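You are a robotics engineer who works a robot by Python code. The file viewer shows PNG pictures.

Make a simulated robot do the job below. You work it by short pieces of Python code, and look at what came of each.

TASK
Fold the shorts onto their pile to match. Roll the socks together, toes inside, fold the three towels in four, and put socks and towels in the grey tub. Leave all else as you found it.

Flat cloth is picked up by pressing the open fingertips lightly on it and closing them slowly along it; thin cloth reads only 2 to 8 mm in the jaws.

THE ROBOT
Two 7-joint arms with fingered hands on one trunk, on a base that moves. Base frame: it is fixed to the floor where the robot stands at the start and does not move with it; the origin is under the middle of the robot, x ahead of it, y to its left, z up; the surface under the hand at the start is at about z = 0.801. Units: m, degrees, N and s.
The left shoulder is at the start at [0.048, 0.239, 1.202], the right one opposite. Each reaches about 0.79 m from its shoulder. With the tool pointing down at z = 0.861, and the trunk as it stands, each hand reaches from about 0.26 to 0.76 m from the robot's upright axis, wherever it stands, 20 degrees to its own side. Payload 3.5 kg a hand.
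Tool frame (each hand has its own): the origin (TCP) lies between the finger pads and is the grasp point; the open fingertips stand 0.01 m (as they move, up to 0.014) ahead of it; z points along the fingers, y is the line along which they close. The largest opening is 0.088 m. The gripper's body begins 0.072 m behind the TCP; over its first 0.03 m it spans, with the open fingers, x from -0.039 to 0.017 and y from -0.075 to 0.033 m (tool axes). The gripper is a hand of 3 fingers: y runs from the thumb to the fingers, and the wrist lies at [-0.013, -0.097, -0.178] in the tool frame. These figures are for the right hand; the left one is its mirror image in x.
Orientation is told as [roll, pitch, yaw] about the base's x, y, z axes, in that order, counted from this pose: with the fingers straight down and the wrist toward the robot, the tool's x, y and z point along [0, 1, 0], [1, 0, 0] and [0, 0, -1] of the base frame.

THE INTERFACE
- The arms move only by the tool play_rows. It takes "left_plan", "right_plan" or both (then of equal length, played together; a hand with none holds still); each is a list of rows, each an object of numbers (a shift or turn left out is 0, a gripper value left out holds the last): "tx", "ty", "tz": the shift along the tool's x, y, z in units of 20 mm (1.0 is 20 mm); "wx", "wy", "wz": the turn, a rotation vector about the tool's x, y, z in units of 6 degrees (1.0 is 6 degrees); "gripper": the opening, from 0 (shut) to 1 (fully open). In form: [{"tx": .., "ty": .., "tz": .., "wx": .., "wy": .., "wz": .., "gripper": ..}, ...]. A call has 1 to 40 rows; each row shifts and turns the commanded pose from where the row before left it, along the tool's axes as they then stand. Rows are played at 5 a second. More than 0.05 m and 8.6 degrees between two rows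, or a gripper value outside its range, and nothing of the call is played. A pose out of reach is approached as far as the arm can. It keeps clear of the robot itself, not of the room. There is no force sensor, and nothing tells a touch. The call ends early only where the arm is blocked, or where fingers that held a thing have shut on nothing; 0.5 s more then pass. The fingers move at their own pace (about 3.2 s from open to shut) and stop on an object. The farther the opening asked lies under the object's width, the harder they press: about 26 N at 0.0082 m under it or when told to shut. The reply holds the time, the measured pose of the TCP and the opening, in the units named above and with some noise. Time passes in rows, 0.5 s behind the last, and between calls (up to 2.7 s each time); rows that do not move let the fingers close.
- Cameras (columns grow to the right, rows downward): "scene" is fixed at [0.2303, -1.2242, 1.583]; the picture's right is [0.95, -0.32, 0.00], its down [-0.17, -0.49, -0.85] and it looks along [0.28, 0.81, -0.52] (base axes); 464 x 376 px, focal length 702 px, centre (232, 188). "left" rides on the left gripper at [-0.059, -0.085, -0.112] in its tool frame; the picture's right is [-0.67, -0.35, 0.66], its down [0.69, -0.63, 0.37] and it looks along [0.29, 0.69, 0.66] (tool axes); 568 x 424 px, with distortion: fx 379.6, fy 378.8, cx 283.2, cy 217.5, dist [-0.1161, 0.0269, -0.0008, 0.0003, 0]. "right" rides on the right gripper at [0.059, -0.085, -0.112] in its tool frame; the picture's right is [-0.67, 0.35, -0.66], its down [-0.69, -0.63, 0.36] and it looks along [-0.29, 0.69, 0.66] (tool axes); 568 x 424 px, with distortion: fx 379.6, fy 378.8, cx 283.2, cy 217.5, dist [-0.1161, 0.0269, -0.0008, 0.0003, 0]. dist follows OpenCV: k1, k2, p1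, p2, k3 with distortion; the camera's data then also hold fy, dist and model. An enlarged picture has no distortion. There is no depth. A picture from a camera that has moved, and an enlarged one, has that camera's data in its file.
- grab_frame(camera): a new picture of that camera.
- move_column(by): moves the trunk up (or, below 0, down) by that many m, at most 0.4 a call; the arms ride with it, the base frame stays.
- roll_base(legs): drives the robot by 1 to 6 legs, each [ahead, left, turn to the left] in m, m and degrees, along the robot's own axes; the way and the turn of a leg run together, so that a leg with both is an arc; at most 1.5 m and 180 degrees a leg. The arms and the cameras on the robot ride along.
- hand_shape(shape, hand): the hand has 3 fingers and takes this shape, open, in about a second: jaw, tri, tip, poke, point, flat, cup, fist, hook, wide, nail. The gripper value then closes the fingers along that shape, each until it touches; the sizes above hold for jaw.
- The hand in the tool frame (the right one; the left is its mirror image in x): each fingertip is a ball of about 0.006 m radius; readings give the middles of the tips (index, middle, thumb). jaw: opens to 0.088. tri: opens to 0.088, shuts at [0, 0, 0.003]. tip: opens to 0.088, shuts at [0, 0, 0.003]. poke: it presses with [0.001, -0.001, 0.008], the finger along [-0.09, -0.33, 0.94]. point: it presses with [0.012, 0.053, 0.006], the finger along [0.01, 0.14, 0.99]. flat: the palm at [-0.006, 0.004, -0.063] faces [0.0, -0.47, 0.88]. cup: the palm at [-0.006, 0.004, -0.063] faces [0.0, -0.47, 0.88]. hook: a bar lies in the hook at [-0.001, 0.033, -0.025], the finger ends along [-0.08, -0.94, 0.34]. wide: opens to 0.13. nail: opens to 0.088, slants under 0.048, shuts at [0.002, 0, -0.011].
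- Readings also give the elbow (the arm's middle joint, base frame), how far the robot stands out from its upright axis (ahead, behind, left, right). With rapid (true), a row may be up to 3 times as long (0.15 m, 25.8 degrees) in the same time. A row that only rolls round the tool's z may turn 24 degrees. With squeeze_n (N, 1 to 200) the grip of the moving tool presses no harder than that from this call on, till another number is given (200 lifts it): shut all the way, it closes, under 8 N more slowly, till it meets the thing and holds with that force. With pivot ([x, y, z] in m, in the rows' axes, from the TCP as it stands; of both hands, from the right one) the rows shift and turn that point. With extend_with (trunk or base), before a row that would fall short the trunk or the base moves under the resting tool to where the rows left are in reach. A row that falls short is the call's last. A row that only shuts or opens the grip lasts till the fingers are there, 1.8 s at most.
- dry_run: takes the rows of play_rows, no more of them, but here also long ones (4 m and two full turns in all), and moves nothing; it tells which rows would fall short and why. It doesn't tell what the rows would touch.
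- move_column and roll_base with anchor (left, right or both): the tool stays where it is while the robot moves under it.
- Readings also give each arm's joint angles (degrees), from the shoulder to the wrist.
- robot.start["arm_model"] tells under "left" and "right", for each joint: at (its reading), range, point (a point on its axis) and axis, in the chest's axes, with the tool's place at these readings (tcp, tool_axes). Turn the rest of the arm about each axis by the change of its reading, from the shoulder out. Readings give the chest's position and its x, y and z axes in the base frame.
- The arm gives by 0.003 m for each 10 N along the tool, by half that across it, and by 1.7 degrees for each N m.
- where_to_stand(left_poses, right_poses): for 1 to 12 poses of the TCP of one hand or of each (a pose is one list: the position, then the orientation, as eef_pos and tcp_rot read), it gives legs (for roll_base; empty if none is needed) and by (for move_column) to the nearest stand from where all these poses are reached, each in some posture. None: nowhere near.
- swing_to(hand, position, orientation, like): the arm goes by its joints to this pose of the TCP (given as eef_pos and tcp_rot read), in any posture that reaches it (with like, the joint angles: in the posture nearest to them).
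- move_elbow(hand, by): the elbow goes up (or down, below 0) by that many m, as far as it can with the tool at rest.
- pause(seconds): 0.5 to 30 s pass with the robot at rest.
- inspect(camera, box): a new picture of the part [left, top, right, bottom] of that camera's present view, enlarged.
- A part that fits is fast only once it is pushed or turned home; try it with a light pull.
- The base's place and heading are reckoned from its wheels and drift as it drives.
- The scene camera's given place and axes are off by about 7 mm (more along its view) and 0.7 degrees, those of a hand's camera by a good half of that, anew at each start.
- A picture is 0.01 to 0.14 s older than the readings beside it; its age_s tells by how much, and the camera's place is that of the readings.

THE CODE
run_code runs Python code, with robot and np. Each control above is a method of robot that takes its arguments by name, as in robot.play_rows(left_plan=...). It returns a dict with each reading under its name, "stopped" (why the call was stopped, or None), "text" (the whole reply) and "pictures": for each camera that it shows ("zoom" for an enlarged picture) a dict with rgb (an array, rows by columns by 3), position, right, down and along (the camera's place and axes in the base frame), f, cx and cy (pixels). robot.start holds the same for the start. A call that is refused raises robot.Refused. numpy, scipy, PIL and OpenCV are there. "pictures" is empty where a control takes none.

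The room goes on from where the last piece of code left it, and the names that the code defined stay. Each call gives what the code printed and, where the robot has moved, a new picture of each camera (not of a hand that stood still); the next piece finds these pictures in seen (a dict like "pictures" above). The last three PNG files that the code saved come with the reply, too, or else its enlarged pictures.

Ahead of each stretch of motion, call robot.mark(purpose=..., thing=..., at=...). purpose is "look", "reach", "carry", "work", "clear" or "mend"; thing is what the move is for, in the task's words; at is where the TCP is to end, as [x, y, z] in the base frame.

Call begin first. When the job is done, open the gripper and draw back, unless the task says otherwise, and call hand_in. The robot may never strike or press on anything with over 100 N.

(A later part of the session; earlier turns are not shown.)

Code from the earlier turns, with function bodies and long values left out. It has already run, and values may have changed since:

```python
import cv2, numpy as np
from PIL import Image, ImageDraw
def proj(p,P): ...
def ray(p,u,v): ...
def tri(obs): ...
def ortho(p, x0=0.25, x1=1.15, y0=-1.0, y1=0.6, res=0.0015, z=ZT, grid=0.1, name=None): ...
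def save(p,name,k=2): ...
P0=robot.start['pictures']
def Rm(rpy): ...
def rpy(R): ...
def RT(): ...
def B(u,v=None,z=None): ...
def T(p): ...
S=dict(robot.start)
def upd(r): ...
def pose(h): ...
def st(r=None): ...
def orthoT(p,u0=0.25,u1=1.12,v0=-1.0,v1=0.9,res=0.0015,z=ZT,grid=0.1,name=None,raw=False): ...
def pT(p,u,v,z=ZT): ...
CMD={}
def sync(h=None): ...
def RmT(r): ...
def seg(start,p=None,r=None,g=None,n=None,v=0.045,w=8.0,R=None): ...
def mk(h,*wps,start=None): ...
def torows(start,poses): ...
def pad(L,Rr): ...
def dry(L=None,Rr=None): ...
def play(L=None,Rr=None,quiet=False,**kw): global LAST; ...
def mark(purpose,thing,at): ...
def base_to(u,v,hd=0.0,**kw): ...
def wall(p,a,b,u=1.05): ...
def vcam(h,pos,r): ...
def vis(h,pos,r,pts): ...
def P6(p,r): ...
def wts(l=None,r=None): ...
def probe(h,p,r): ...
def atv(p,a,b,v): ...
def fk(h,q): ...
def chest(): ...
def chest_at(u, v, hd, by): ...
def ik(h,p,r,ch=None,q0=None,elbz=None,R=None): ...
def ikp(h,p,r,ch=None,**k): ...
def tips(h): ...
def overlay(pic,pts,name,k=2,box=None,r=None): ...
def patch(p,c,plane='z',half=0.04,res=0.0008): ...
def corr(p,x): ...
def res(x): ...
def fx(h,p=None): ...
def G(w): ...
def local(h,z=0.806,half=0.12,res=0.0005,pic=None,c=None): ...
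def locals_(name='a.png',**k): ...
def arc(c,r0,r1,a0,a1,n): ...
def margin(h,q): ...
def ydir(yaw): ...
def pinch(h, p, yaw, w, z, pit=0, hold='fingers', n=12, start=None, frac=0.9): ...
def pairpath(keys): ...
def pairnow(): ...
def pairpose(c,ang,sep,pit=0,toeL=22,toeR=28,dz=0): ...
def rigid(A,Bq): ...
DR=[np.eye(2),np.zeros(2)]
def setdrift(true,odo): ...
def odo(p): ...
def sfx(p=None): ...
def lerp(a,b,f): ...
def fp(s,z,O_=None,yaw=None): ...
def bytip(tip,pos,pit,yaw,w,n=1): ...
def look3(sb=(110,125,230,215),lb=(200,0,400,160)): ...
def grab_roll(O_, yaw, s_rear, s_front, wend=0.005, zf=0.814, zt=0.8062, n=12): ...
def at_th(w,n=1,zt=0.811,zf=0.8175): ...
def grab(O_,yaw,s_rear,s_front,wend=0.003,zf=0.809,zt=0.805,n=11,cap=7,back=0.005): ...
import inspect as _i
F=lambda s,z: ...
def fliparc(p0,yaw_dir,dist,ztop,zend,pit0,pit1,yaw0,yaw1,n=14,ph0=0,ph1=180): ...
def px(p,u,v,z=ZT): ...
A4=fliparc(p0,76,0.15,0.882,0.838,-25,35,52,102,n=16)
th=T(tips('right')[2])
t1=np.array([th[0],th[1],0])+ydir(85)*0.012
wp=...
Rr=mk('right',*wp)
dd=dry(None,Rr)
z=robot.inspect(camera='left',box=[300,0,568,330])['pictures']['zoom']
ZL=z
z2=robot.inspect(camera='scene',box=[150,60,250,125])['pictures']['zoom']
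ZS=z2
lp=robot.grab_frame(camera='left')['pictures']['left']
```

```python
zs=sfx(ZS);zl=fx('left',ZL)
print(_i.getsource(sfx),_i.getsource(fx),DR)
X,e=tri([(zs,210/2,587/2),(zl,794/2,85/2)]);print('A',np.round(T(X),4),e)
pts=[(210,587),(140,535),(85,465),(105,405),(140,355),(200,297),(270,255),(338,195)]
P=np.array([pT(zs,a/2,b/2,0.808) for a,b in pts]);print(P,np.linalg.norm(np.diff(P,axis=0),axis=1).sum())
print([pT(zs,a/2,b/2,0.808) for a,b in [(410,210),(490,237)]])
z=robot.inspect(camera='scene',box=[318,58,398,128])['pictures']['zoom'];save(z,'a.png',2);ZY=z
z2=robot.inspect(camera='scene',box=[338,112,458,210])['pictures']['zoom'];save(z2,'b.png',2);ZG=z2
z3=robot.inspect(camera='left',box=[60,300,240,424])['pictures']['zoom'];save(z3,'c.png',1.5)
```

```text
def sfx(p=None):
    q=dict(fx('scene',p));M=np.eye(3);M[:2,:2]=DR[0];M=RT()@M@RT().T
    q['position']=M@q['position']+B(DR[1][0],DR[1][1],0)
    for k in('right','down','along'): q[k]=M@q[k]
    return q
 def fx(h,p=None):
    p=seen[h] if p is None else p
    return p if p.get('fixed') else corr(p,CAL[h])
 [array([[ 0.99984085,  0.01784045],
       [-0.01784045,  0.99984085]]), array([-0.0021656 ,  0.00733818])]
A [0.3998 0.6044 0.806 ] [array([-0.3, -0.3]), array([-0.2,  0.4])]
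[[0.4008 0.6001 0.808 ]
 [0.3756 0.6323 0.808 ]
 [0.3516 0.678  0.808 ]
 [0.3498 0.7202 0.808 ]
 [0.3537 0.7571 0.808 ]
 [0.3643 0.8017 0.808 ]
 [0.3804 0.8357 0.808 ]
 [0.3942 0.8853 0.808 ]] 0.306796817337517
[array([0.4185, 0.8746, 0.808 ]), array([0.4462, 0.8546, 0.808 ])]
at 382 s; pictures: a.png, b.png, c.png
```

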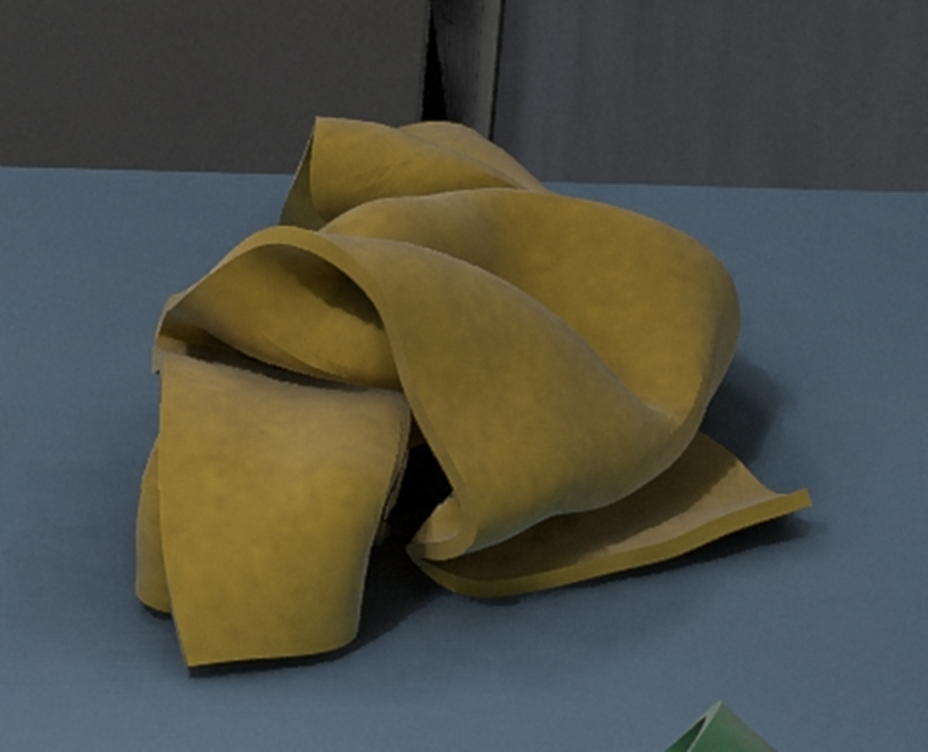

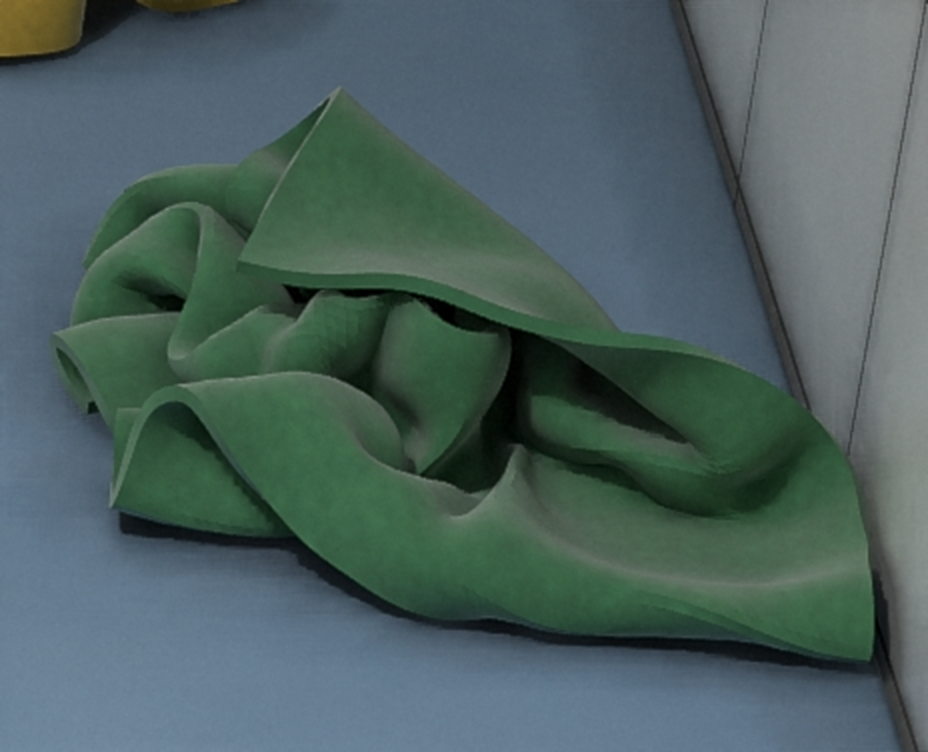

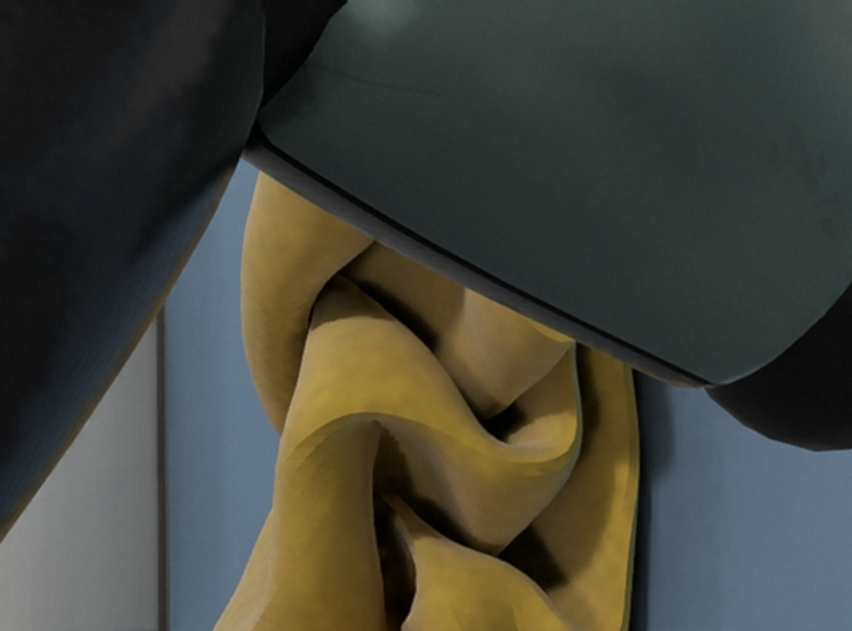

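```python
z=robot.inspect(camera='scene',box=[0,0,260,210])['pictures']['zoom'];save(z,'a.png',2);ZP=z
save(P0['scene'],'b.png',2)
z3=robot.inspect(camera='right',box=[150,0,568,250])['pictures']['zoom'];save(z3,'c.png',1.5)
st()
c=sfx(P0['scene']);print(T(c['position']))
for a,b in [(122,0),(130,85),(155,0),(158,65)]:
    d_=T(ray(c,a,b));o=T(c['position']);print((a,b),[np.round(o+d_*(vv-o[1])/d_[1],2) for vv in (1.0,1.2,1.5,1.8)])
```

```text
left T [0.5647 0.8119 0.9652] rpyT [  0.1   5.2 -83.9] w 0.0393 j [57.2, 59.9, -31.3, 99.7, 131.3, -103.2, -11.6] elbT [0.33 1.04 1.07]
right T [0.6604 0.4837 0.882 ] rpyT [  0.1 -12.1  76.1] w 0.0549 j [88.8, 61.6, -97.8, 90.5, -42.5, 29.1, 108.5] elbT [0.46 0.17 1.16]
base T [0.102 0.563] 5.0 trunk [-0.217, 0.238] chestT [0.119 0.562 1.142] out [0.58, 0.25, 0.53, 0.5] t 382.1
[ 0.71062752 -1.01287711  1.58360505]
(122, 0) [array([0.19, 1.  , 0.99]), array([0.14, 1.2 , 0.93]), array([0.07, 1.5 , 0.84]), array([-0.01,  1.8 ,  0.75])]
(130, 85) [array([0.19, 1.  , 0.72]), array([0.14, 1.2 , 0.63]), array([0.07, 1.5 , 0.5 ]), array([-0.01,  1.8 ,  0.37])]
(155, 0) [array([0.29, 1.  , 0.99]), array([0.25, 1.2 , 0.93]), array([0.19, 1.5 , 0.84]), array([0.13, 1.8 , 0.75])]
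(158, 65) [array([0.29, 1.  , 0.79]), array([0.25, 1.2 , 0.71]), array([0.18, 1.5 , 0.59]), array([0.12, 1.8 , 0.47])]
at 382 s; pictures: a.png, b.png, c.png
```

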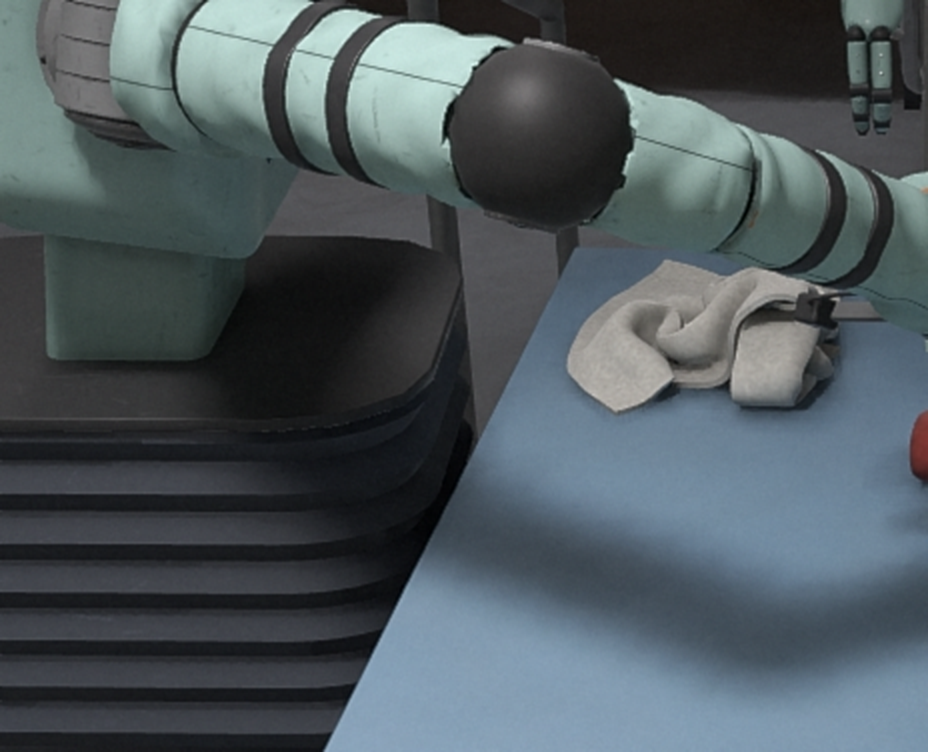

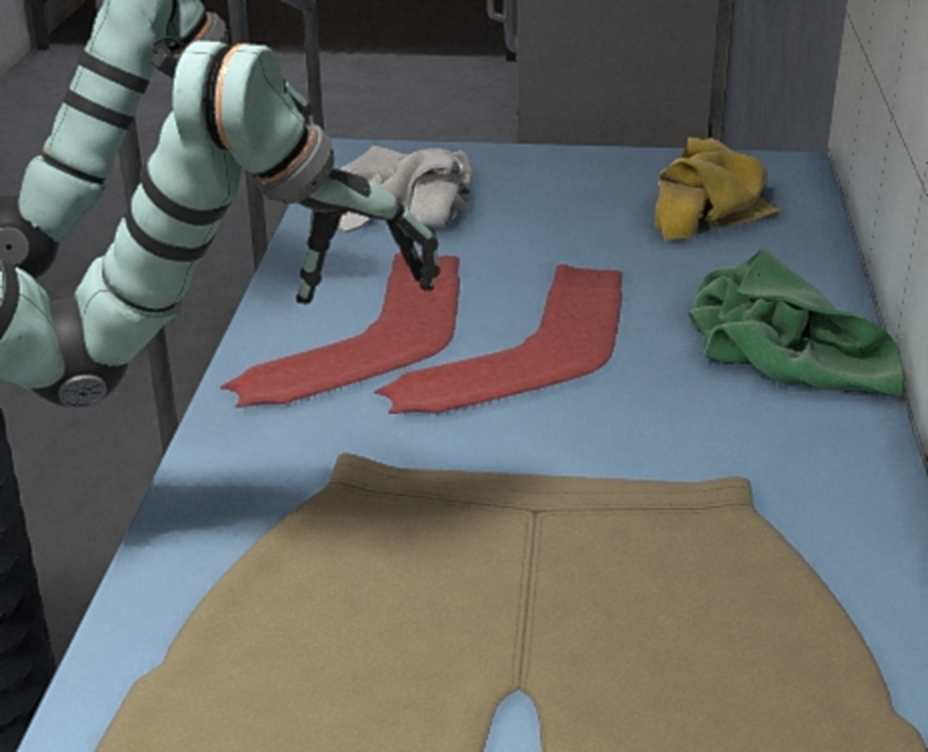

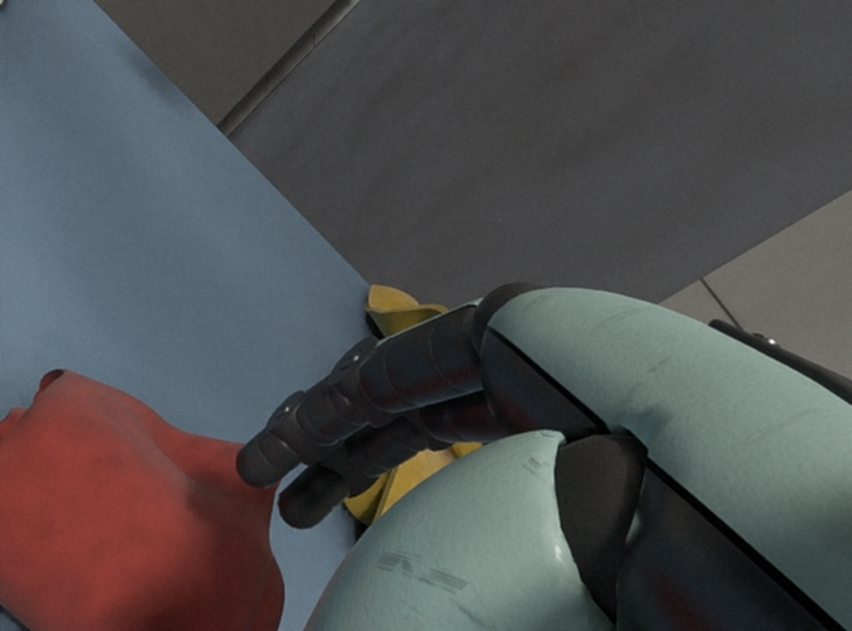

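```python
c=sfx(P0['scene']);o=T(c['position'])
for a,b in [(65,70),(85,225),(119,0),(128,125),(155,0),(158,65)]:
    d_=T(ray(c,a,b));print((a,b),'floor',np.round(o+d_*(0-o[2])/d_[2],2),[np.round(o+d_*(vv-o[1])/d_[1],2) for vv in (1.0,1.3)])
for a,b in [(424,2),(415,75)]:
    d_=T(ray(c,a,b));print('corner',np.round(o+d_*(1.044-o[0])/d_[0],3))
zr=fx('right',z3);o2=T(zr['position'])
for a,b in [(660,300),(850,192)]:
    d_=T(ray(zr,a/1.5,b/1.5));print('corner r',np.round(o2+d_*(1.044-o2[0])/d_[0],3))
# vertical edge: azimuth intersection
def azi(c,a,b):
    d_=T(ray(c,a,b));return T(c['position'])[:2],d_[:2]/np.linalg.norm(d_[:2])
def cross(l1,l2):
    t=np.linalg.solve(np.c_[l1[1],-l2[1]],l2[0]-l1[0]);return l1[0]+t[0]*l1[1]
print('edge',cross(azi(c,360,35),azi(zr,290/1.5,65/1.5)))
print('door left edge az',azi(c,259,35))
z=robot.inspect(camera='scene',box=[200,0,464,100])['pictures']['zoom'];save(z,'a.png',2)
save(P0['left'],'b.png',1.5)
```

```text
(65, 70) floor [-0.67  2.86  0.  ] [array([-0.01,  1.  ,  0.76]), array([-0.12,  1.3 ,  0.64])]
(85, 225) floor [-0.11  1.25  0.  ] [array([-0.02,  1.  ,  0.17]), array([-0.13,  1.3 , -0.04])]
(119, 0) floor [-0.68  4.31  0.  ] [array([0.18, 1.  , 0.98]), array([0.11, 1.3 , 0.9 ])]
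(128, 125) floor [-0.13  2.15  0.  ] [array([0.18, 1.  , 0.58]), array([0.1 , 1.3 , 0.43])]
(155, 0) floor [-0.4   4.33  0.  ] [array([0.29, 1.  , 0.99]), array([0.23, 1.3 , 0.9 ])]
(158, 65) floor [-0.13  2.98  0.  ] [array([0.29, 1.  , 0.79]), array([0.22, 1.3 , 0.67])]
corner [1.044 0.88  1.029]
corner [1.044 0.868 0.827]
corner r [1.044 0.943 0.969]
corner r [1.044 0.938 1.111]
edge [1.06971718 2.92337006]
door left edge az (array([ 0.71062752, -1.01287711]), array([-0.0557234 ,  0.99844624]))
at 382 s; pictures: a.png, b.png
```

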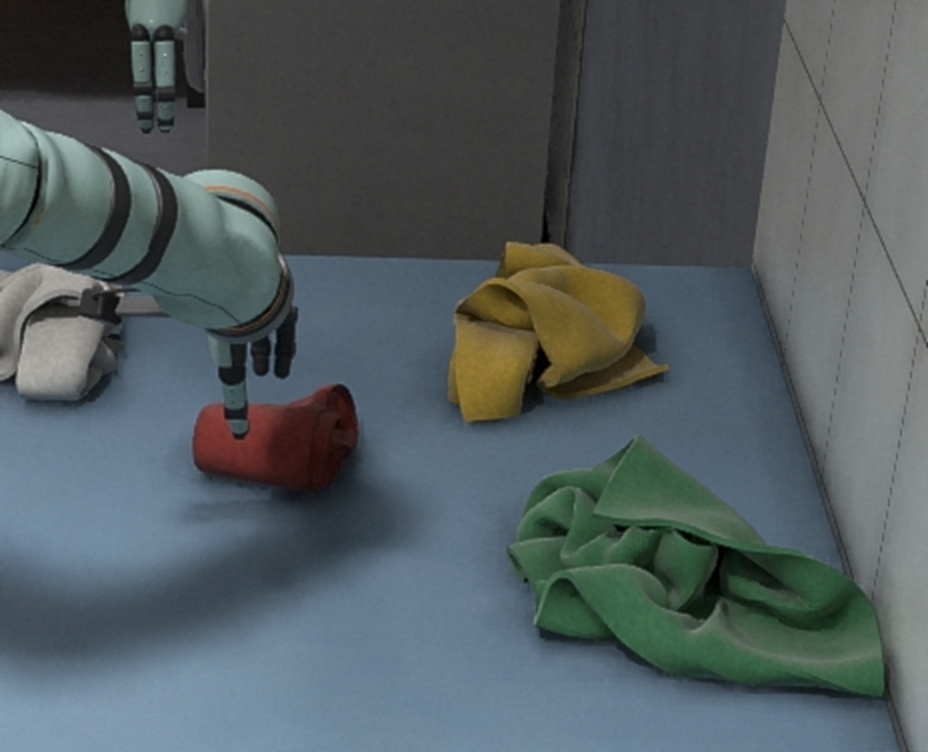

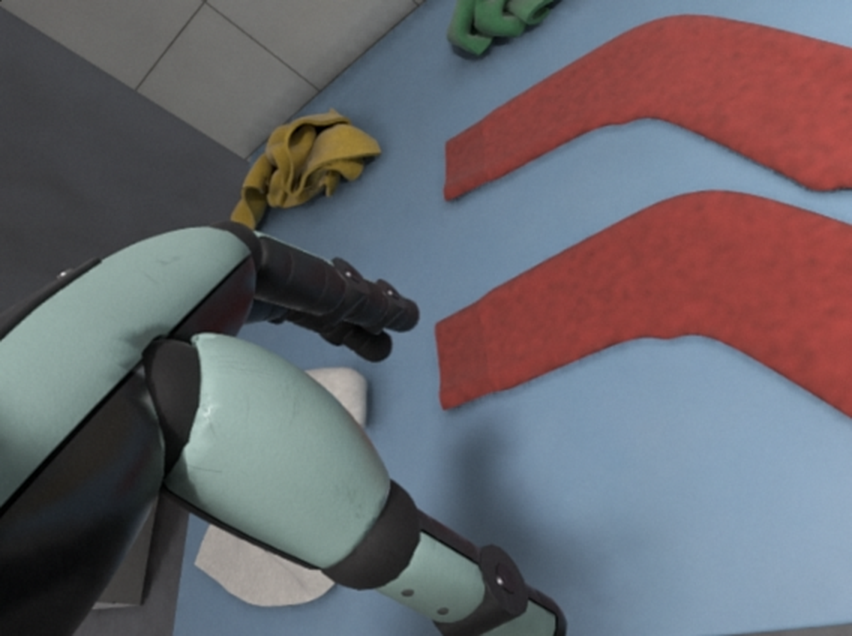

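```python
for st_ in [(0.0,0.56,15,-0.06),(0.02,0.58,5,-0.06),(0.0,0.60,0,-0.06)]:
    ch=chest_at(*st_);print(st_)
    ikp('right',(0.41,0.64,0.812),(0,-5,70),ch)
    ikp('left',(0.41,0.85,0.812),(0,-5,-55),ch)
    ikp('right',(0.45,0.6,1.3),(0,-45,40),ch)
    ikp('left',(0.45,0.82,1.3),(0,-45,-40),ch)
```

```text
(0.0, 0.56, 15, -0.06)
right (0.41, 0.64, 0.812) (0, -5, 70) err 0.0 0.0 q [ 108.   42. -126.  120.   11.  -35.  117.] elbow [0.441 0.353 1.199]
left (0.41, 0.85, 0.812) (0, -5, -55) err 0.0 0.0 q [ 32.  48. -25. 105.  98. -76. -14.] elbow [0.085 1.039 0.947]
right (0.45, 0.6, 1.3) (0, -45, 40) err 0.0 0.0 q [ 160.   83. -106.  134.   71.  -55.  104.] elbow [0.279 0.18  1.36 ]
left (0.45, 0.82, 1.3) (0, -45, -40) err 0.0 0.0 q [ 73.  61.  -6. 108. 112. -71.  26.] elbow [0.176 1.068 1.129]
(0.02, 0.58, 5, -0.06)
right (0.41, 0.64, 0.812) (0, -5, 70) err 0.0 0.0 q [ 111.   33. -125.  117.    9.  -31.  118.] elbow [0.423 0.353 1.203]
left (0.41, 0.85, 0.812) (0, -5, -55) err 0.0 0.0 q [ 12.  51. -10. 119.  94. -77.  -9.] elbow [0.093 1.057 0.937]
right (0.45, 0.6, 1.3) (0, -45, 40) err 0.0 0.0 q [ 168.   74. -116.  131.   60.  -41.  111.] elbow [0.22  0.195 1.396]
left (0.45, 0.82, 1.3) (0, -45, -40) err 0.0 0.0 q [ 60.  71.  11. 120. 113. -77.  39.] elbow [0.222 1.09  1.119]
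(0.0, 0.6, 0, -0.06)
right (0.41, 0.64, 0.812) (0, -5, 70) err 0.0 0.0 q [ 112.   30. -127.  111.    1.  -22.  120.] elbow [0.382 0.355 1.208]
left (0.41, 0.85, 0.812) (0, -5, -55) err 0.0 0.0 q [  9.  50.  -6. 120.  92. -78.  -6.] elbow [0.099 1.067 0.931]
right (0.45, 0.6, 1.3) (0, -45, 40) err 0.0 0.0 q [ 168.   69. -121.  126.   48.  -29.  114.] elbow [0.173 0.217 1.406]
left (0.45, 0.82, 1.3) (0, -45, -40) err 0.0 0.0 q [ 58.  71.  15. 121. 111. -81.  43.] elbow [0.241 1.093 1.115]
at 382 s; pictures: none, as the robot has not moved
```

```python
ch=chest_at(0.0,0.58,5,-0.06)
qr=ikp('right',(0.402,0.62,0.86),(0,-5,85),ch,q0=[40,50,-40,115,60,-40,40],elbz=1.0)
ql=ikp('left',(0.40,0.86,0.86),(0,-5,-65),ch,elbz=0.92)
for z_,pit in [(1.0,-15),(1.15,-30),(1.32,-45)]:
    qr=ikp('right',(0.47,0.54,z_),(0,pit,42),ch,q0=qr)
    ql=ikp('left',(0.47,0.78,z_),(0,pit,-42),ch,q0=ql)
ch=chest_at(0.05,0.0,0,-0.06)
for p_,pit in [((0.45,1.25),-40),((0.65,1.05),-20),((0.78,0.92),-10),((0.80,0.86),-10),((0.6,0.92),-5),((0.45,0.83),-5)]:
    qr=ikp('right',(p_[0],-0.125,p_[1]),(0,pit,42),ch,q0=qr)
```

```text
right (0.402, 0.62, 0.86) (0, -5, 85) err 0.0 0.0 q [ 59.  43. -57. 117.  84. -66.  15.] elbow [0.342 0.228 1.   ]
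left (0.4, 0.86, 0.86) (0, -5, -65) err 0.0 0.0 q [  19.   45.    0.  116.  110. -101.   -9.] elbow [0.107 1.037 0.922]
right (0.47, 0.54, 1.0) (0, -15, 42) err 0.0 0.0 q [ 61.  58. -39. 133.  73. -83.  69.] elbow [0.329 0.168 1.058]
left (0.47, 0.78, 1.0) (0, -15, -42) err 0.0 0.0 q [  40.   42.   -4.  124.   94. -100.   33.] elbow [0.209 1.013 0.951]
right (0.47, 0.54, 1.15) (0, -30, 42) err 0.0 0.0 q [ 72.  63. -27. 135.  82. -82.  72.] elbow [0.337 0.16  1.123]
left (0.47, 0.78, 1.15) (0, -30, -42) err 0.0 0.0 q [ 53.  47.   5. 124. 104. -98.  40.] elbow [0.249 1.027 1.016]
right (0.47, 0.54, 1.32) (0, -45, 42) err 0.0 0.0 q [ 90.  64. -20. 123.  89. -83.  70.] elbow [0.348 0.181 1.193]
left (0.47, 0.78, 1.32) (0, -45, -42) err 0.0 0.0 q [ 75.  50.   8. 113. 106. -96.  44.] elbow [0.294 1.016 1.109]
right (0.45, -0.125, 1.25) (0, -40, 42) err 0.0 0.0 q [ 68.  72.  -1. 138. 101. -81.  66.] elbow [ 0.308 -0.483  1.142]
right (0.65, -0.125, 1.05) (0, -20, 42) err 0.0 0.0 q [ 62.  48. -24. 101.  87. -77.  29.] elbow [ 0.363 -0.407  1.042]
right (0.78, -0.125, 0.92) (0, -10, 42) err 0.0 0.0 q [ 75.  27. -28.  45.  85. -67. -10.] elbow [ 0.417 -0.289  1.05 ]
right (0.8, -0.125, 0.86) (0, -10, 42) err 2.1 0.5 q [ 85.  19. -48.  11. 114. -52. -39.] elbow [ 0.43  -0.226  1.079]
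right (0.6, -0.125, 0.92) (0, -5, 42) err 0.0 0.0 q [ 61.  56. -46. 106.  82. -69.  36.] elbow [ 0.347 -0.431  1.05 ]
right (0.45, -0.125, 0.83) (0, -5, 42) err 0.0 0.0 q [ 34.  58. -45. 133.  56. -70.  52.] elbow [ 0.253 -0.469  0.982]
at 382 s; pictures: none, as the robot has not moved
```

```python
mark('reach','white towel',np.array([0.402,0.62,0.86]))
r=base_to(0.0,0.58,5)
def swing(h,p,r_,like=None):
    a=dict(hand=h,position=[float(x) for x in B(p)],orientation=[float(x) for x in rpy(RmT(r_))])
    if like is not None: a['like']=[float(x) for x in like]
    o=upd(robot.swing_to(**a));sync()
    if o.get('stopped'): print('STOPPED',o['stopped'])
    return o
o=swing('right',(0.405,0.59,0.895),(0,-5,82),like=[59,43,-57,117,84,-66,15])
L=mk('left',dict(p=(0.405,0.87,0.89),r=(0,-5,-65),g=G(0.05),n=5))
Rr=mk('right',dict(p=(0.402,0.60,0.875),r=(0,-5,85),g=G(0.05),n=5))
dd=dry(L,Rr)
if 'every row' in dd['text']: play(L,Rr)
st()
lp=robot.grab_frame(camera='left')['pictures']['left'];rp=robot.grab_frame(camera='right')['pictures']['right']
Image.fromarray(np.hstack([local('left',0.807,pic=lp),local('right',0.807,pic=rp)])).save('a.png')
z2=robot.inspect(camera='scene',box=[130,30,280,140])['pictures']['zoom'];save(z2,'b.png',1.6)
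```

```text
DRY every row is in reach
left fingertips at the last pose, as now bent (base frame): [[0.735, 0.585, 0.889], [0.749, 0.584, 0.889], [0.74, 0.636, 0.884]]
right fingertips at the last pose, as now bent (base frame): [[0.634, 0.399, 0.874], [0.646, 0.393, 0.875], [0.604, 0.339, 0.87]]
left err mm [ 0.2  0.  -0.3] deg 0.1 w 0.0492
right err mm [ 0.2 -0.2  0.2] deg 0.1 w 0.0502
left T [0.4052 0.87   0.8897] rpyT [ -0.   -5.  -64.9] w 0.0492 j [22.4, 66.3, -13.1, 114.4, 116.3, -77.7, -16.7] elbT [0.11 1.09 1.02]
right T [0.4022 0.5998 0.8752] rpyT [-0.1 -5.  85.1] w 0.0502 j [58.8, 46.4, -57.4, 118.0, 87.3, -64.4, 13.3] elbT [0.34 0.21 1.02]
base T [-0.     0.575] 4.6 trunk [-0.217, 0.238] chestT [0.02  0.579 1.142] out [0.46, 0.24, 0.58, 0.46] t 387.9
at 388 s; pictures: scene, right, left, a.png, b.png
```

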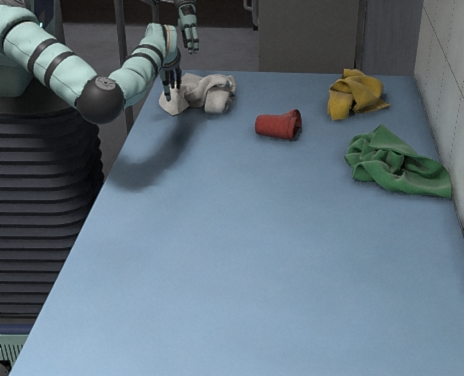

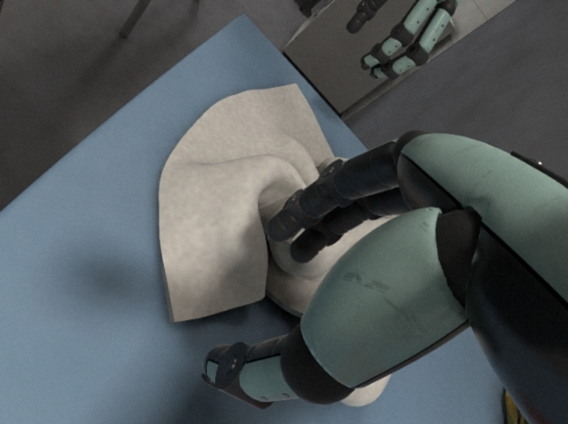

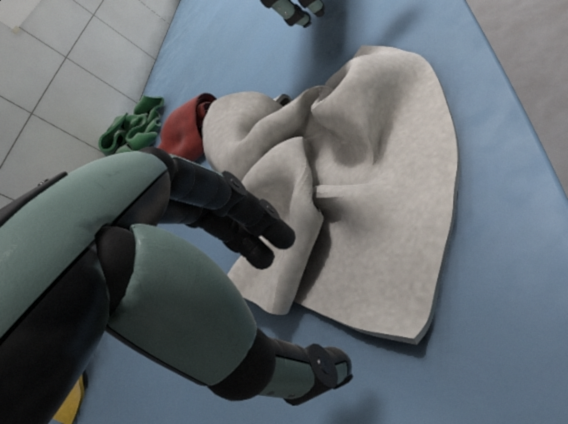

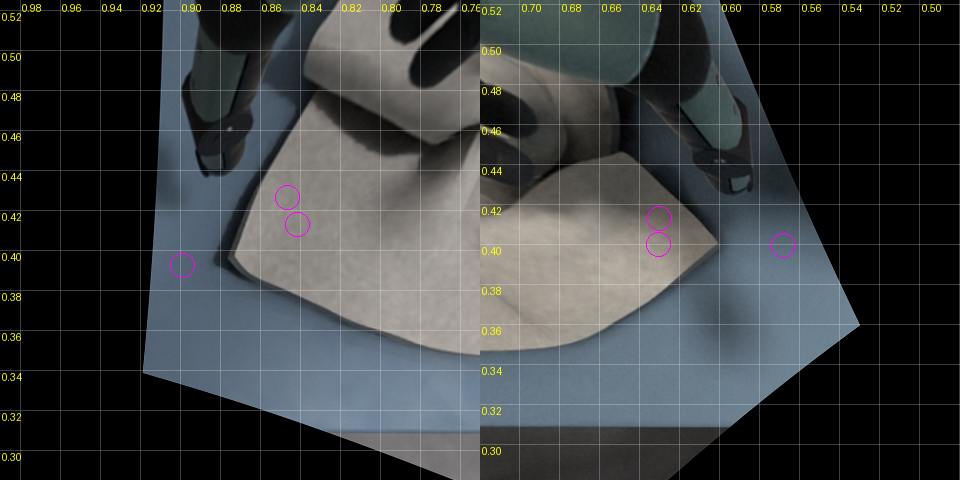

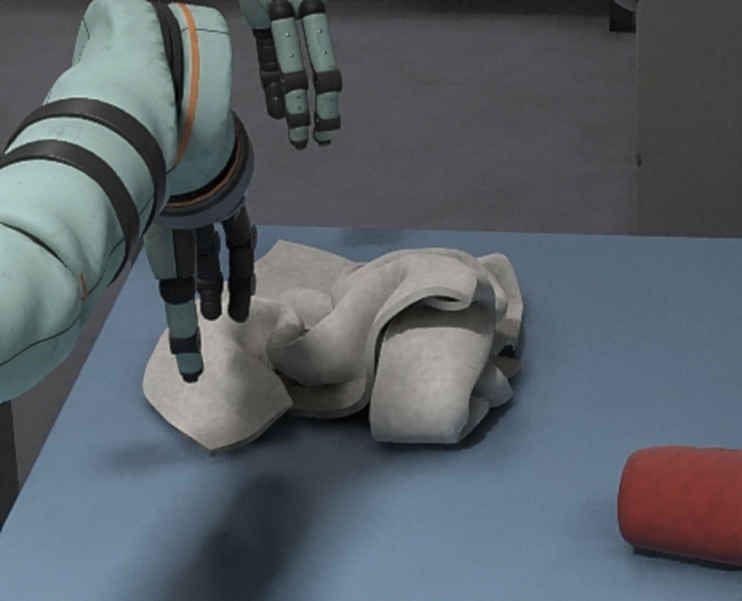

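```python
gA=grab((0.400,0.601),90,0.007,0.059,wend=0.003,zf=0.811,zt=0.8085,n=11)
gB=grab((0.397,0.873),-70,0.007,0.059,wend=0.003,zf=0.811,zt=0.8085,n=11)
Rr=mk('right',*gA);L=mk('left',*gB)
dd=dry(L,Rr)
if 'every row' in dd['text']:
    mark('reach','white towel',gA[-2]['p'])
    play(L,Rr);print(S['left_fingertips'],S['right_fingertips'])
    pl,pr=T(CMD['left'][0]),T(CMD['right'][0])
    mark('work','white towel: lift and spread',pr+[0,0,0.07])
    play(mk('left',dict(p=pl+[0,0.003,0.01],g=0,n=2),dict(p=pl+[-0.003,0.008,0.07],r=(0,-12,-62),n=4)),mk('right',dict(p=pr+[0,-0.003,0.01],g=0,n=2),dict(p=pr+[-0.003,-0.01,0.07],r=(0,-12,78),n=4)))
    z2=robot.inspect(camera='scene',box=[130,30,280,140])['pictures']['zoom'];save(z2,'b.png',1.6)
```

```text
DRY every row is in reach
left fingertips at the last pose, as now bent (base frame): [[0.722, 0.541, 0.812], [0.736, 0.539, 0.813], [0.734, 0.601, 0.805]]
right fingertips at the last pose, as now bent (base frame): [[0.649, 0.442, 0.812], [0.661, 0.436, 0.813], [0.626, 0.383, 0.807]]
left err mm [-0.3  0.4  0.8] deg 0.3 w 0.0063
right err mm [ 0.5 -0.4  3. ] deg 0.3 w 0.0082
[[-0.0103, 0.006, 0.0021], [0.0099, 0.0089, 0.0015], [-0.0006, -0.0061, 0.0009]] [[0.0021, 0.0081, 0.0022], [-0.0087, 0.0088, 0.0014], [0.0005, -0.0034, 0.0025]]
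left err mm [-0.3  0.1 -0.3] deg 0.2 w 0.0023
right err mm [ 0.3 -0.5  0.3] deg 0.1 w 0.0044
at 395 s; pictures: scene, right, left, b.png
```

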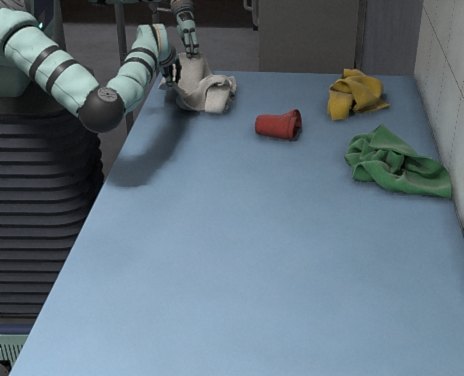

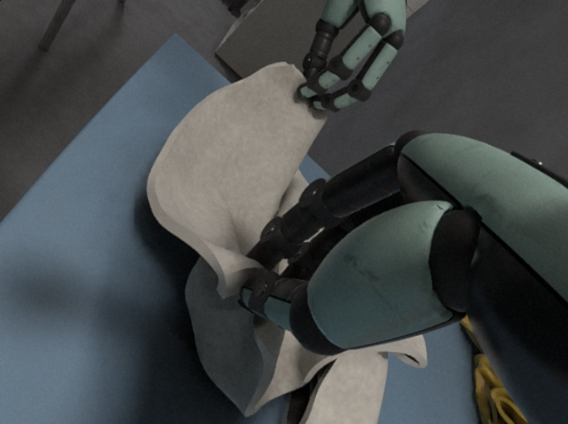

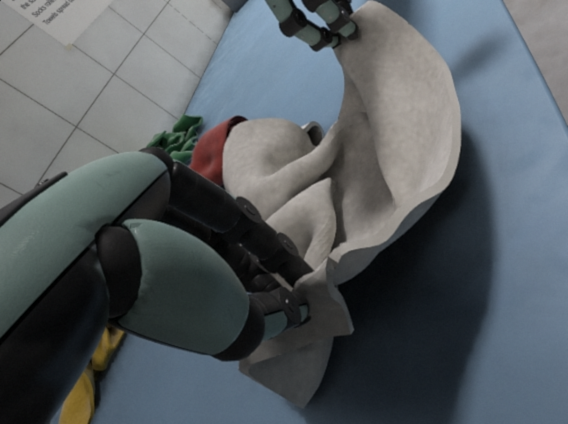

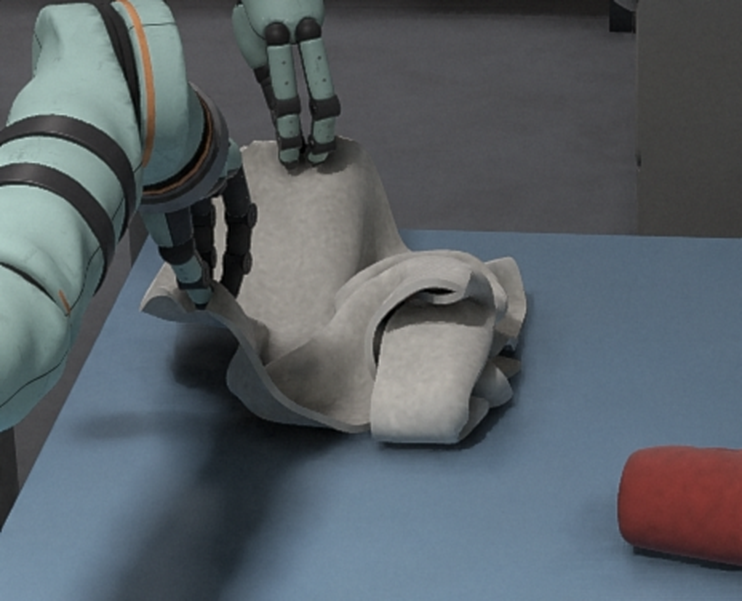

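```python
def two(c,sep,pit,toe,n,hd=0,g=None,v=0.045):
    # c: centre (T), hands side by side across heading hd
    c=np.array(c,float);x=ydir(hd+90)*sep/2
    a=dict(p=c+x,r=(0,pit,hd-toe),n=n,v=v);b=dict(p=c-x,r=(0,pit,hd+toe),n=n,v=v)
    if g is not None: a['g']=g;b['g']=g
    return a,b
def mk2(*ws,start=(None,None)):
    L=[];Rr=[];cl=start[0] or CMD['left'];cr=start[1] or CMD['right']
    for a,b in ws:
        n=max(len(seg(cl,**a)),len(seg(cr,**b)))
        l=seg(cl,**{**a,'n':n});r_=seg(cr,**{**b,'n':n});L+=l;Rr+=r_;cl=l[-1];cr=r_[-1]
    return L,Rr
L,Rr=mk2(two((0.43,0.725,1.0),0.215,-22,52,4),two((0.46,0.69,1.18),0.222,-35,45,5),two((0.47,0.66,1.33),0.222,-45,42,5))
dd=dry(L,Rr)
if 'every row' in dd['text']:
    mark('work','white towel: lift and spread',T(Rr[-1][0]))
    play(L,Rr)
    z2=robot.inspect(camera='scene',box=[100,0,300,150])['pictures']['zoom'];save(z2,'b.png',1.6);st()
```

```text
DRY every row is in reach
left fingertips at the last pose, as now bent (base frame): [[0.754, 0.486, 1.332], [0.769, 0.491, 1.333], [0.758, 0.498, 1.326]]
right fingertips at the last pose, as now bent (base frame): [[0.665, 0.303, 1.335], [0.668, 0.287, 1.334], [0.657, 0.295, 1.327]]
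left err mm [-0.1  0.4 -0.4] deg 0.3 w 0.0009
right err mm [-1.3 -0.3  0.5] deg 0.3 w 0.0036
left T [0.4699 0.7714 1.3296] rpyT [ -0.2 -44.8 -41.7] w 0.0009 j [76.0, 73.1, -11.8, 112.2, 108.9, -65.2, 35.9] elbT [0.22 1.07 1.18]
right T [0.4687 0.5487 1.3305] rpyT [ -0.2 -45.3  42.2] w 0.0036 j [88.6, 56.7, -18.2, 122.0, 87.6, -88.6, 70.7] elbT [0.36 0.2  1.19]
base T [-0.     0.575] 4.6 trunk [-0.217, 0.238] chestT [0.019 0.578 1.142] out [0.5, 0.24, 0.55, 0.48] t 398.0
at 399 s; pictures: scene, right, left, b.png
```

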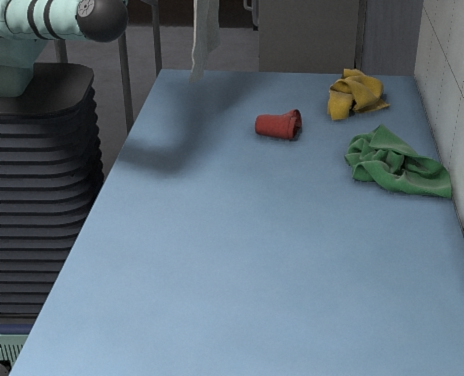

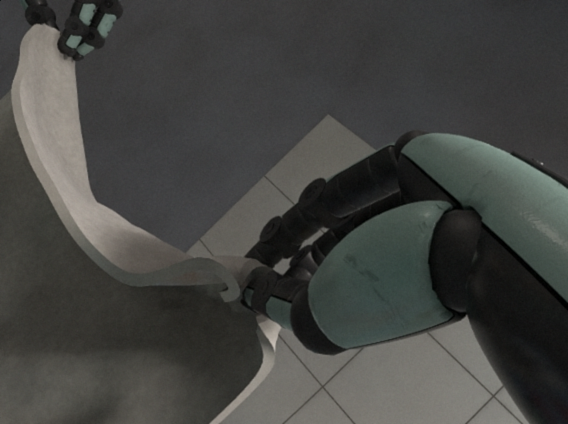

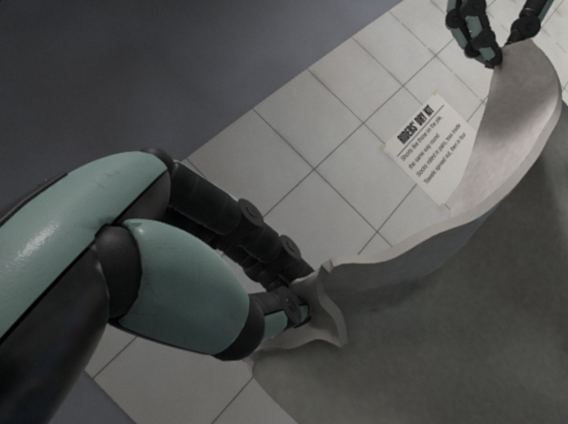

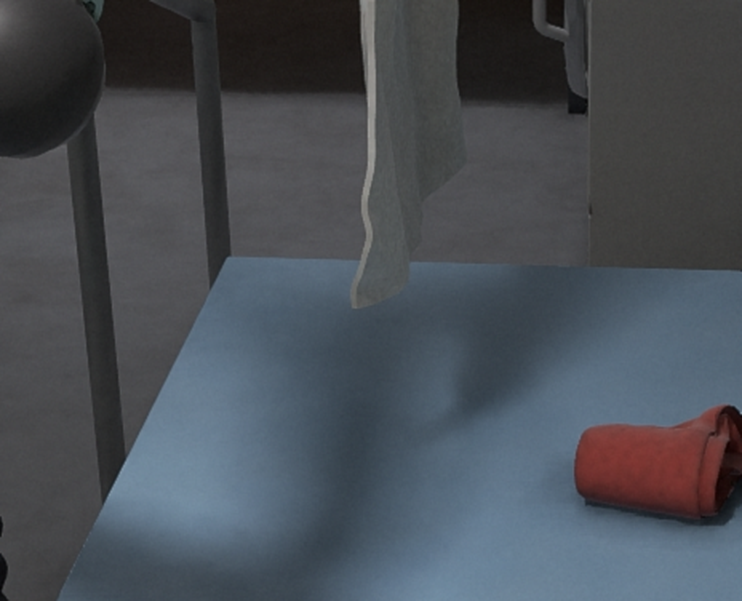

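```python
zs=sfx(z2);o=T(zs['position'])
for (a,b),vv in [((355,307),0.51),((466,165),0.81)]:
    d_=T(ray(zs,a/1.6,b/1.6));print(np.round(o+d_*(vv-o[1])/d_[1],3))
c=sfx(P0['scene']);print([pT(c,a,375) for a in (50,150,250,350,450)])
mark('carry','white towel',np.array([0.49,-0.21,1.33]))
r=base_to(0.03,-0.09,0);st()
z2=robot.inspect(camera='scene',box=[0,0,464,376])['pictures']['zoom']
```

```text
[0.478 0.51  0.938]
[0.518 0.81  0.924]
[array([ 0.3625, -0.2906,  0.801 ]), array([ 0.5119, -0.2782,  0.801 ]), array([ 0.6608, -0.2659,  0.801 ]), array([ 0.809 , -0.2537,  0.801 ]), array([ 0.9567, -0.2415,  0.801 ])]
left T [0.5205 0.064  1.3297] rpyT [ -0.2 -45.1 -46.6] w 0.0009 j [75.7, 73.1, -11.6, 112.4, 108.5, -64.9, 35.9] elbT [0.3  0.39 1.18]
right T [ 0.5003 -0.1574  1.3299] rpyT [ -0.1 -45.3  37.3] w 0.0034 j [88.5, 56.7, -18.2, 122.1, 87.4, -88.5, 70.7] elbT [ 0.36 -0.49  1.19]
base T [ 0.034 -0.086] -0.2 trunk [-0.217, 0.237] chestT [ 0.055 -0.089  1.142] out [0.5, 0.24, 0.55, 0.48] t 403.6
at 404 s; pictures: scene, right, left, 465_zoom.png
```

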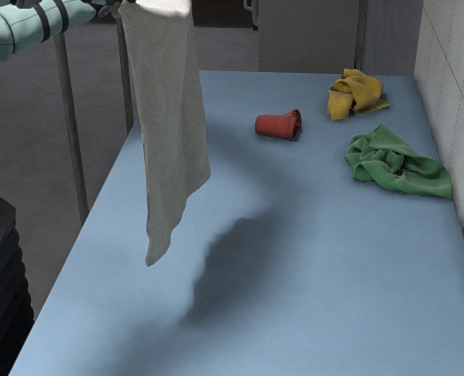

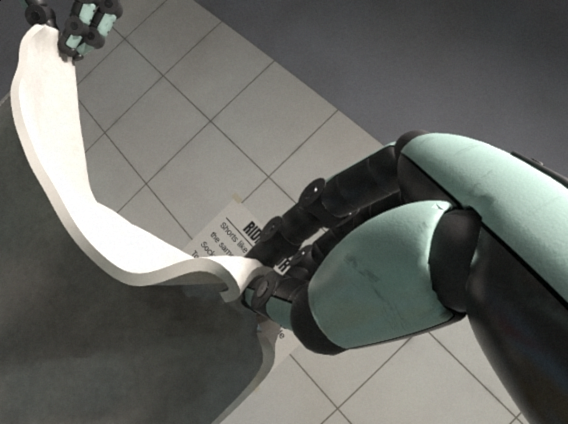

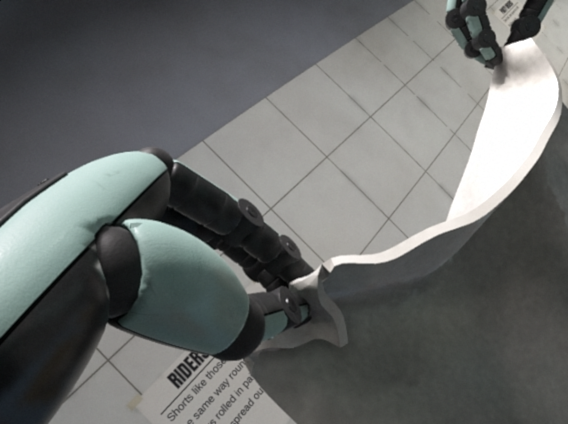

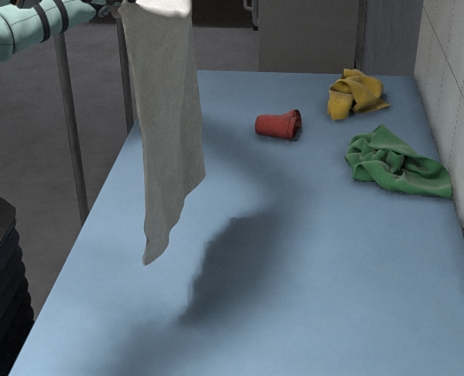

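```python
VC=-0.085
ch=chest();qr=S['right_joint angles'];ql=S['left_joint angles']
for (u_,z_,pit) in [(0.42,1.27,-25),(0.36,1.22,-10),(0.35,1.21,0),(0.45,1.17,-5),(0.6,1.03,-5),(0.72,0.9,-5),(0.765,0.84,-5),(0.41,0.825,-5)]:
    qr=ikp('right',(u_,VC-0.112,z_),(0,pit,45),ch,q0=qr)
    ql=ikp('left',(u_,VC+0.112,z_),(0,pit,-45),ch,q0=ql)
L,Rr=mk2(two((0.42,VC,1.27),0.224,-25,45,3),two((0.36,VC,1.22),0.224,-10,45,3),two((0.45,VC,1.17),0.224,-5,45,3),two((0.72,VC,0.9),0.224,-5,45,3),two((0.765,VC,0.84),0.224,-5,45,3),two((0.41,VC,0.825),0.224,-5,45,3))
dd=dry(L,Rr)
```

```text
right (0.42, -0.197, 1.27) (0, -25, 45) err 0.0 0.0 q [ 87.  70. -15. 128. 121. -94.  68.] elbow [ 0.314 -0.544  1.209]
left (0.42, 0.026999999999999996, 1.27) (0, -25, -45) err 0.0 0.0 q [ 91.  81. -24. 128. 121. -81.  61.] elbow [0.273 0.39  1.235]
right (0.36, -0.197, 1.22) (0, -10, 45) err 0.0 0.0 q [  96.   75.  -24.  135.  135. -100.   78.] elbow [ 0.298 -0.547  1.241]
left (0.36, 0.026999999999999996, 1.22) (0, -10, -45) err 0.0 0.0 q [100.  83. -31. 135. 135. -91.  71.] elbow [0.266 0.386 1.258]
right (0.35, -0.197, 1.21) (0, 0, 45) err 0.0 0.0 q [ 103.   73.  -33.  131.  144. -107.   82.] elbow [ 0.307 -0.531  1.26 ]
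left (0.35, 0.026999999999999996, 1.21) (0, 0, -45) err 0.0 0.0 q [107.  79. -39. 132. 144. -99.  75.] elbow [0.281 0.368 1.274]
right (0.45, -0.197, 1.17) (0, -5, 45) err 0.0 0.0 q [  86.   66.  -31.  124.  124. -102.   67.] elbow [ 0.335 -0.528  1.192]
left (0.45, 0.026999999999999996, 1.17) (0, -5, -45) err 0.0 0.0 q [ 91.  73. -38. 124. 124. -92.  61.] elbow [0.311 0.367 1.218]
right (0.6, -0.197, 1.03) (0, -5, 45) err 0.0 0.0 q [ 70.  50. -36. 100.  97. -87.  36.] elbow [ 0.361 -0.488  1.085]
left (0.6, 0.026999999999999996, 1.03) (0, -5, -45) err 0.0 0.0 q [ 74.  57. -45. 101.  99. -78.  34.] elbow [0.355 0.328 1.117]
right (0.72, -0.197, 0.9) (0, -5, 45) err 0.0 0.0 q [ 70.  31. -39.  57.  89. -68.  -0.] elbow [ 0.388 -0.401  1.044]
left (0.72, 0.026999999999999996, 0.9) (0, -5, -45) err 0.0 0.0 q [ 72.  35. -47.  58.  94. -63.  -1.] elbow [0.39  0.237 1.059]
right (0.765, -0.197, 0.84) (0, -5, 45) err 4.8 1.1 q [ 84.  17. -69.  11. 130. -52. -38.] elbow [ 0.408 -0.304  1.077]
left (0.765, 0.026999999999999996, 0.84) (0, -5, -45) err 4.1 1.0 q [ 84.  18. -68.  11. 130. -52. -39.] elbow [0.409 0.13  1.077]
right (0.41, -0.197, 0.825) (0, -5, 45) err 0.0 0.0 q [ 18.  40. -31. 134.  59. -85.  37.] elbow [ 0.178 -0.504  0.901]
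left (0.41, 0.026999999999999996, 0.825) (0, -5, -45) err 0.0 0.0 q [ 17.  41. -29. 134.  59. -85.  35.] elbow [0.172 0.33  0.903]
DRY left hand would fall short: row 21 (row 21: the arm is stretched; short by 0.008 m and 0.0 degrees; another posture of the arm reaches the last pose; with extend_with the robot looks for a place from which the rows are in reach)
right hand would fall short: row 21 (row 21: the arm is stretched; short by 0.008 m and 0.0 degrees; another posture of the arm reaches the last pose; with extend_with the robot looks for a place from which the rows are in reach)
left fingertips at the last pose, as now bent (base frame): [[0.378, -0.158, 0.823], [0.39, -0.158, 0.822], [0.384, -0.147, 0.824]]
right fingertips at the last pose, as now bent (base frame): [[0.292, -0.344, 0.824], [0.295, -0.361, 0.825], [0.283, -0.354, 0.825]]
at 405 s; pictures: scene
```

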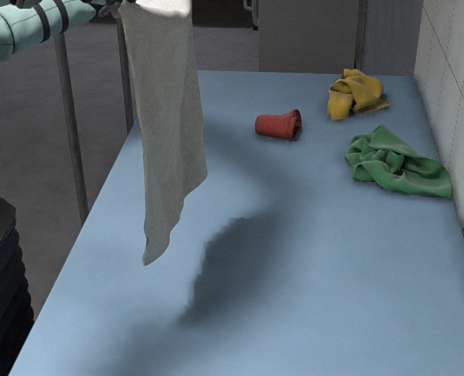

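```python
SEP=0.226
L,Rr=mk2(two((0.43,VC+0.015,1.275),SEP,-28,44,3),two((0.365,VC,1.24),SEP,-12,45,3),two((0.35,VC,1.222),SEP,-6,45,2),two((0.37,VC,1.205),SEP,-6,45,2),two((0.43,VC,1.18),SEP,-6,45,4),two((0.50,VC,1.125),SEP,-6,45,4))
dd=dry(L,Rr)
if 'every row' in dd['text']:
    mark('work','white towel: spread out',T(Rr[-1][0]))
    play(L,Rr)
    z2=robot.inspect(camera='scene',box=[20,150,300,376])['pictures']['zoom'];save(z2,'b.png',1.6)
    orthoT(sfx(z2),0.3,0.8,-0.3,0.15,res=0.001,z=0.806,grid=0.05,name='a.png')
```

```text
DRY every row is in reach
left fingertips at the last pose, as now bent (base frame): [[0.46, -0.196, 1.122], [0.472, -0.196, 1.122], [0.466, -0.185, 1.123]]
right fingertips at the last pose, as now bent (base frame): [[0.372, -0.384, 1.123], [0.376, -0.401, 1.124], [0.364, -0.393, 1.124]]
left err mm [-0.3  0.7 -0.2] deg 0.1 w 0.0009
right err mm [-0.7  0.3 -0.3] deg 0.4 w 0.0034
at 410 s; pictures: scene, right, left, b.png, a.png
```

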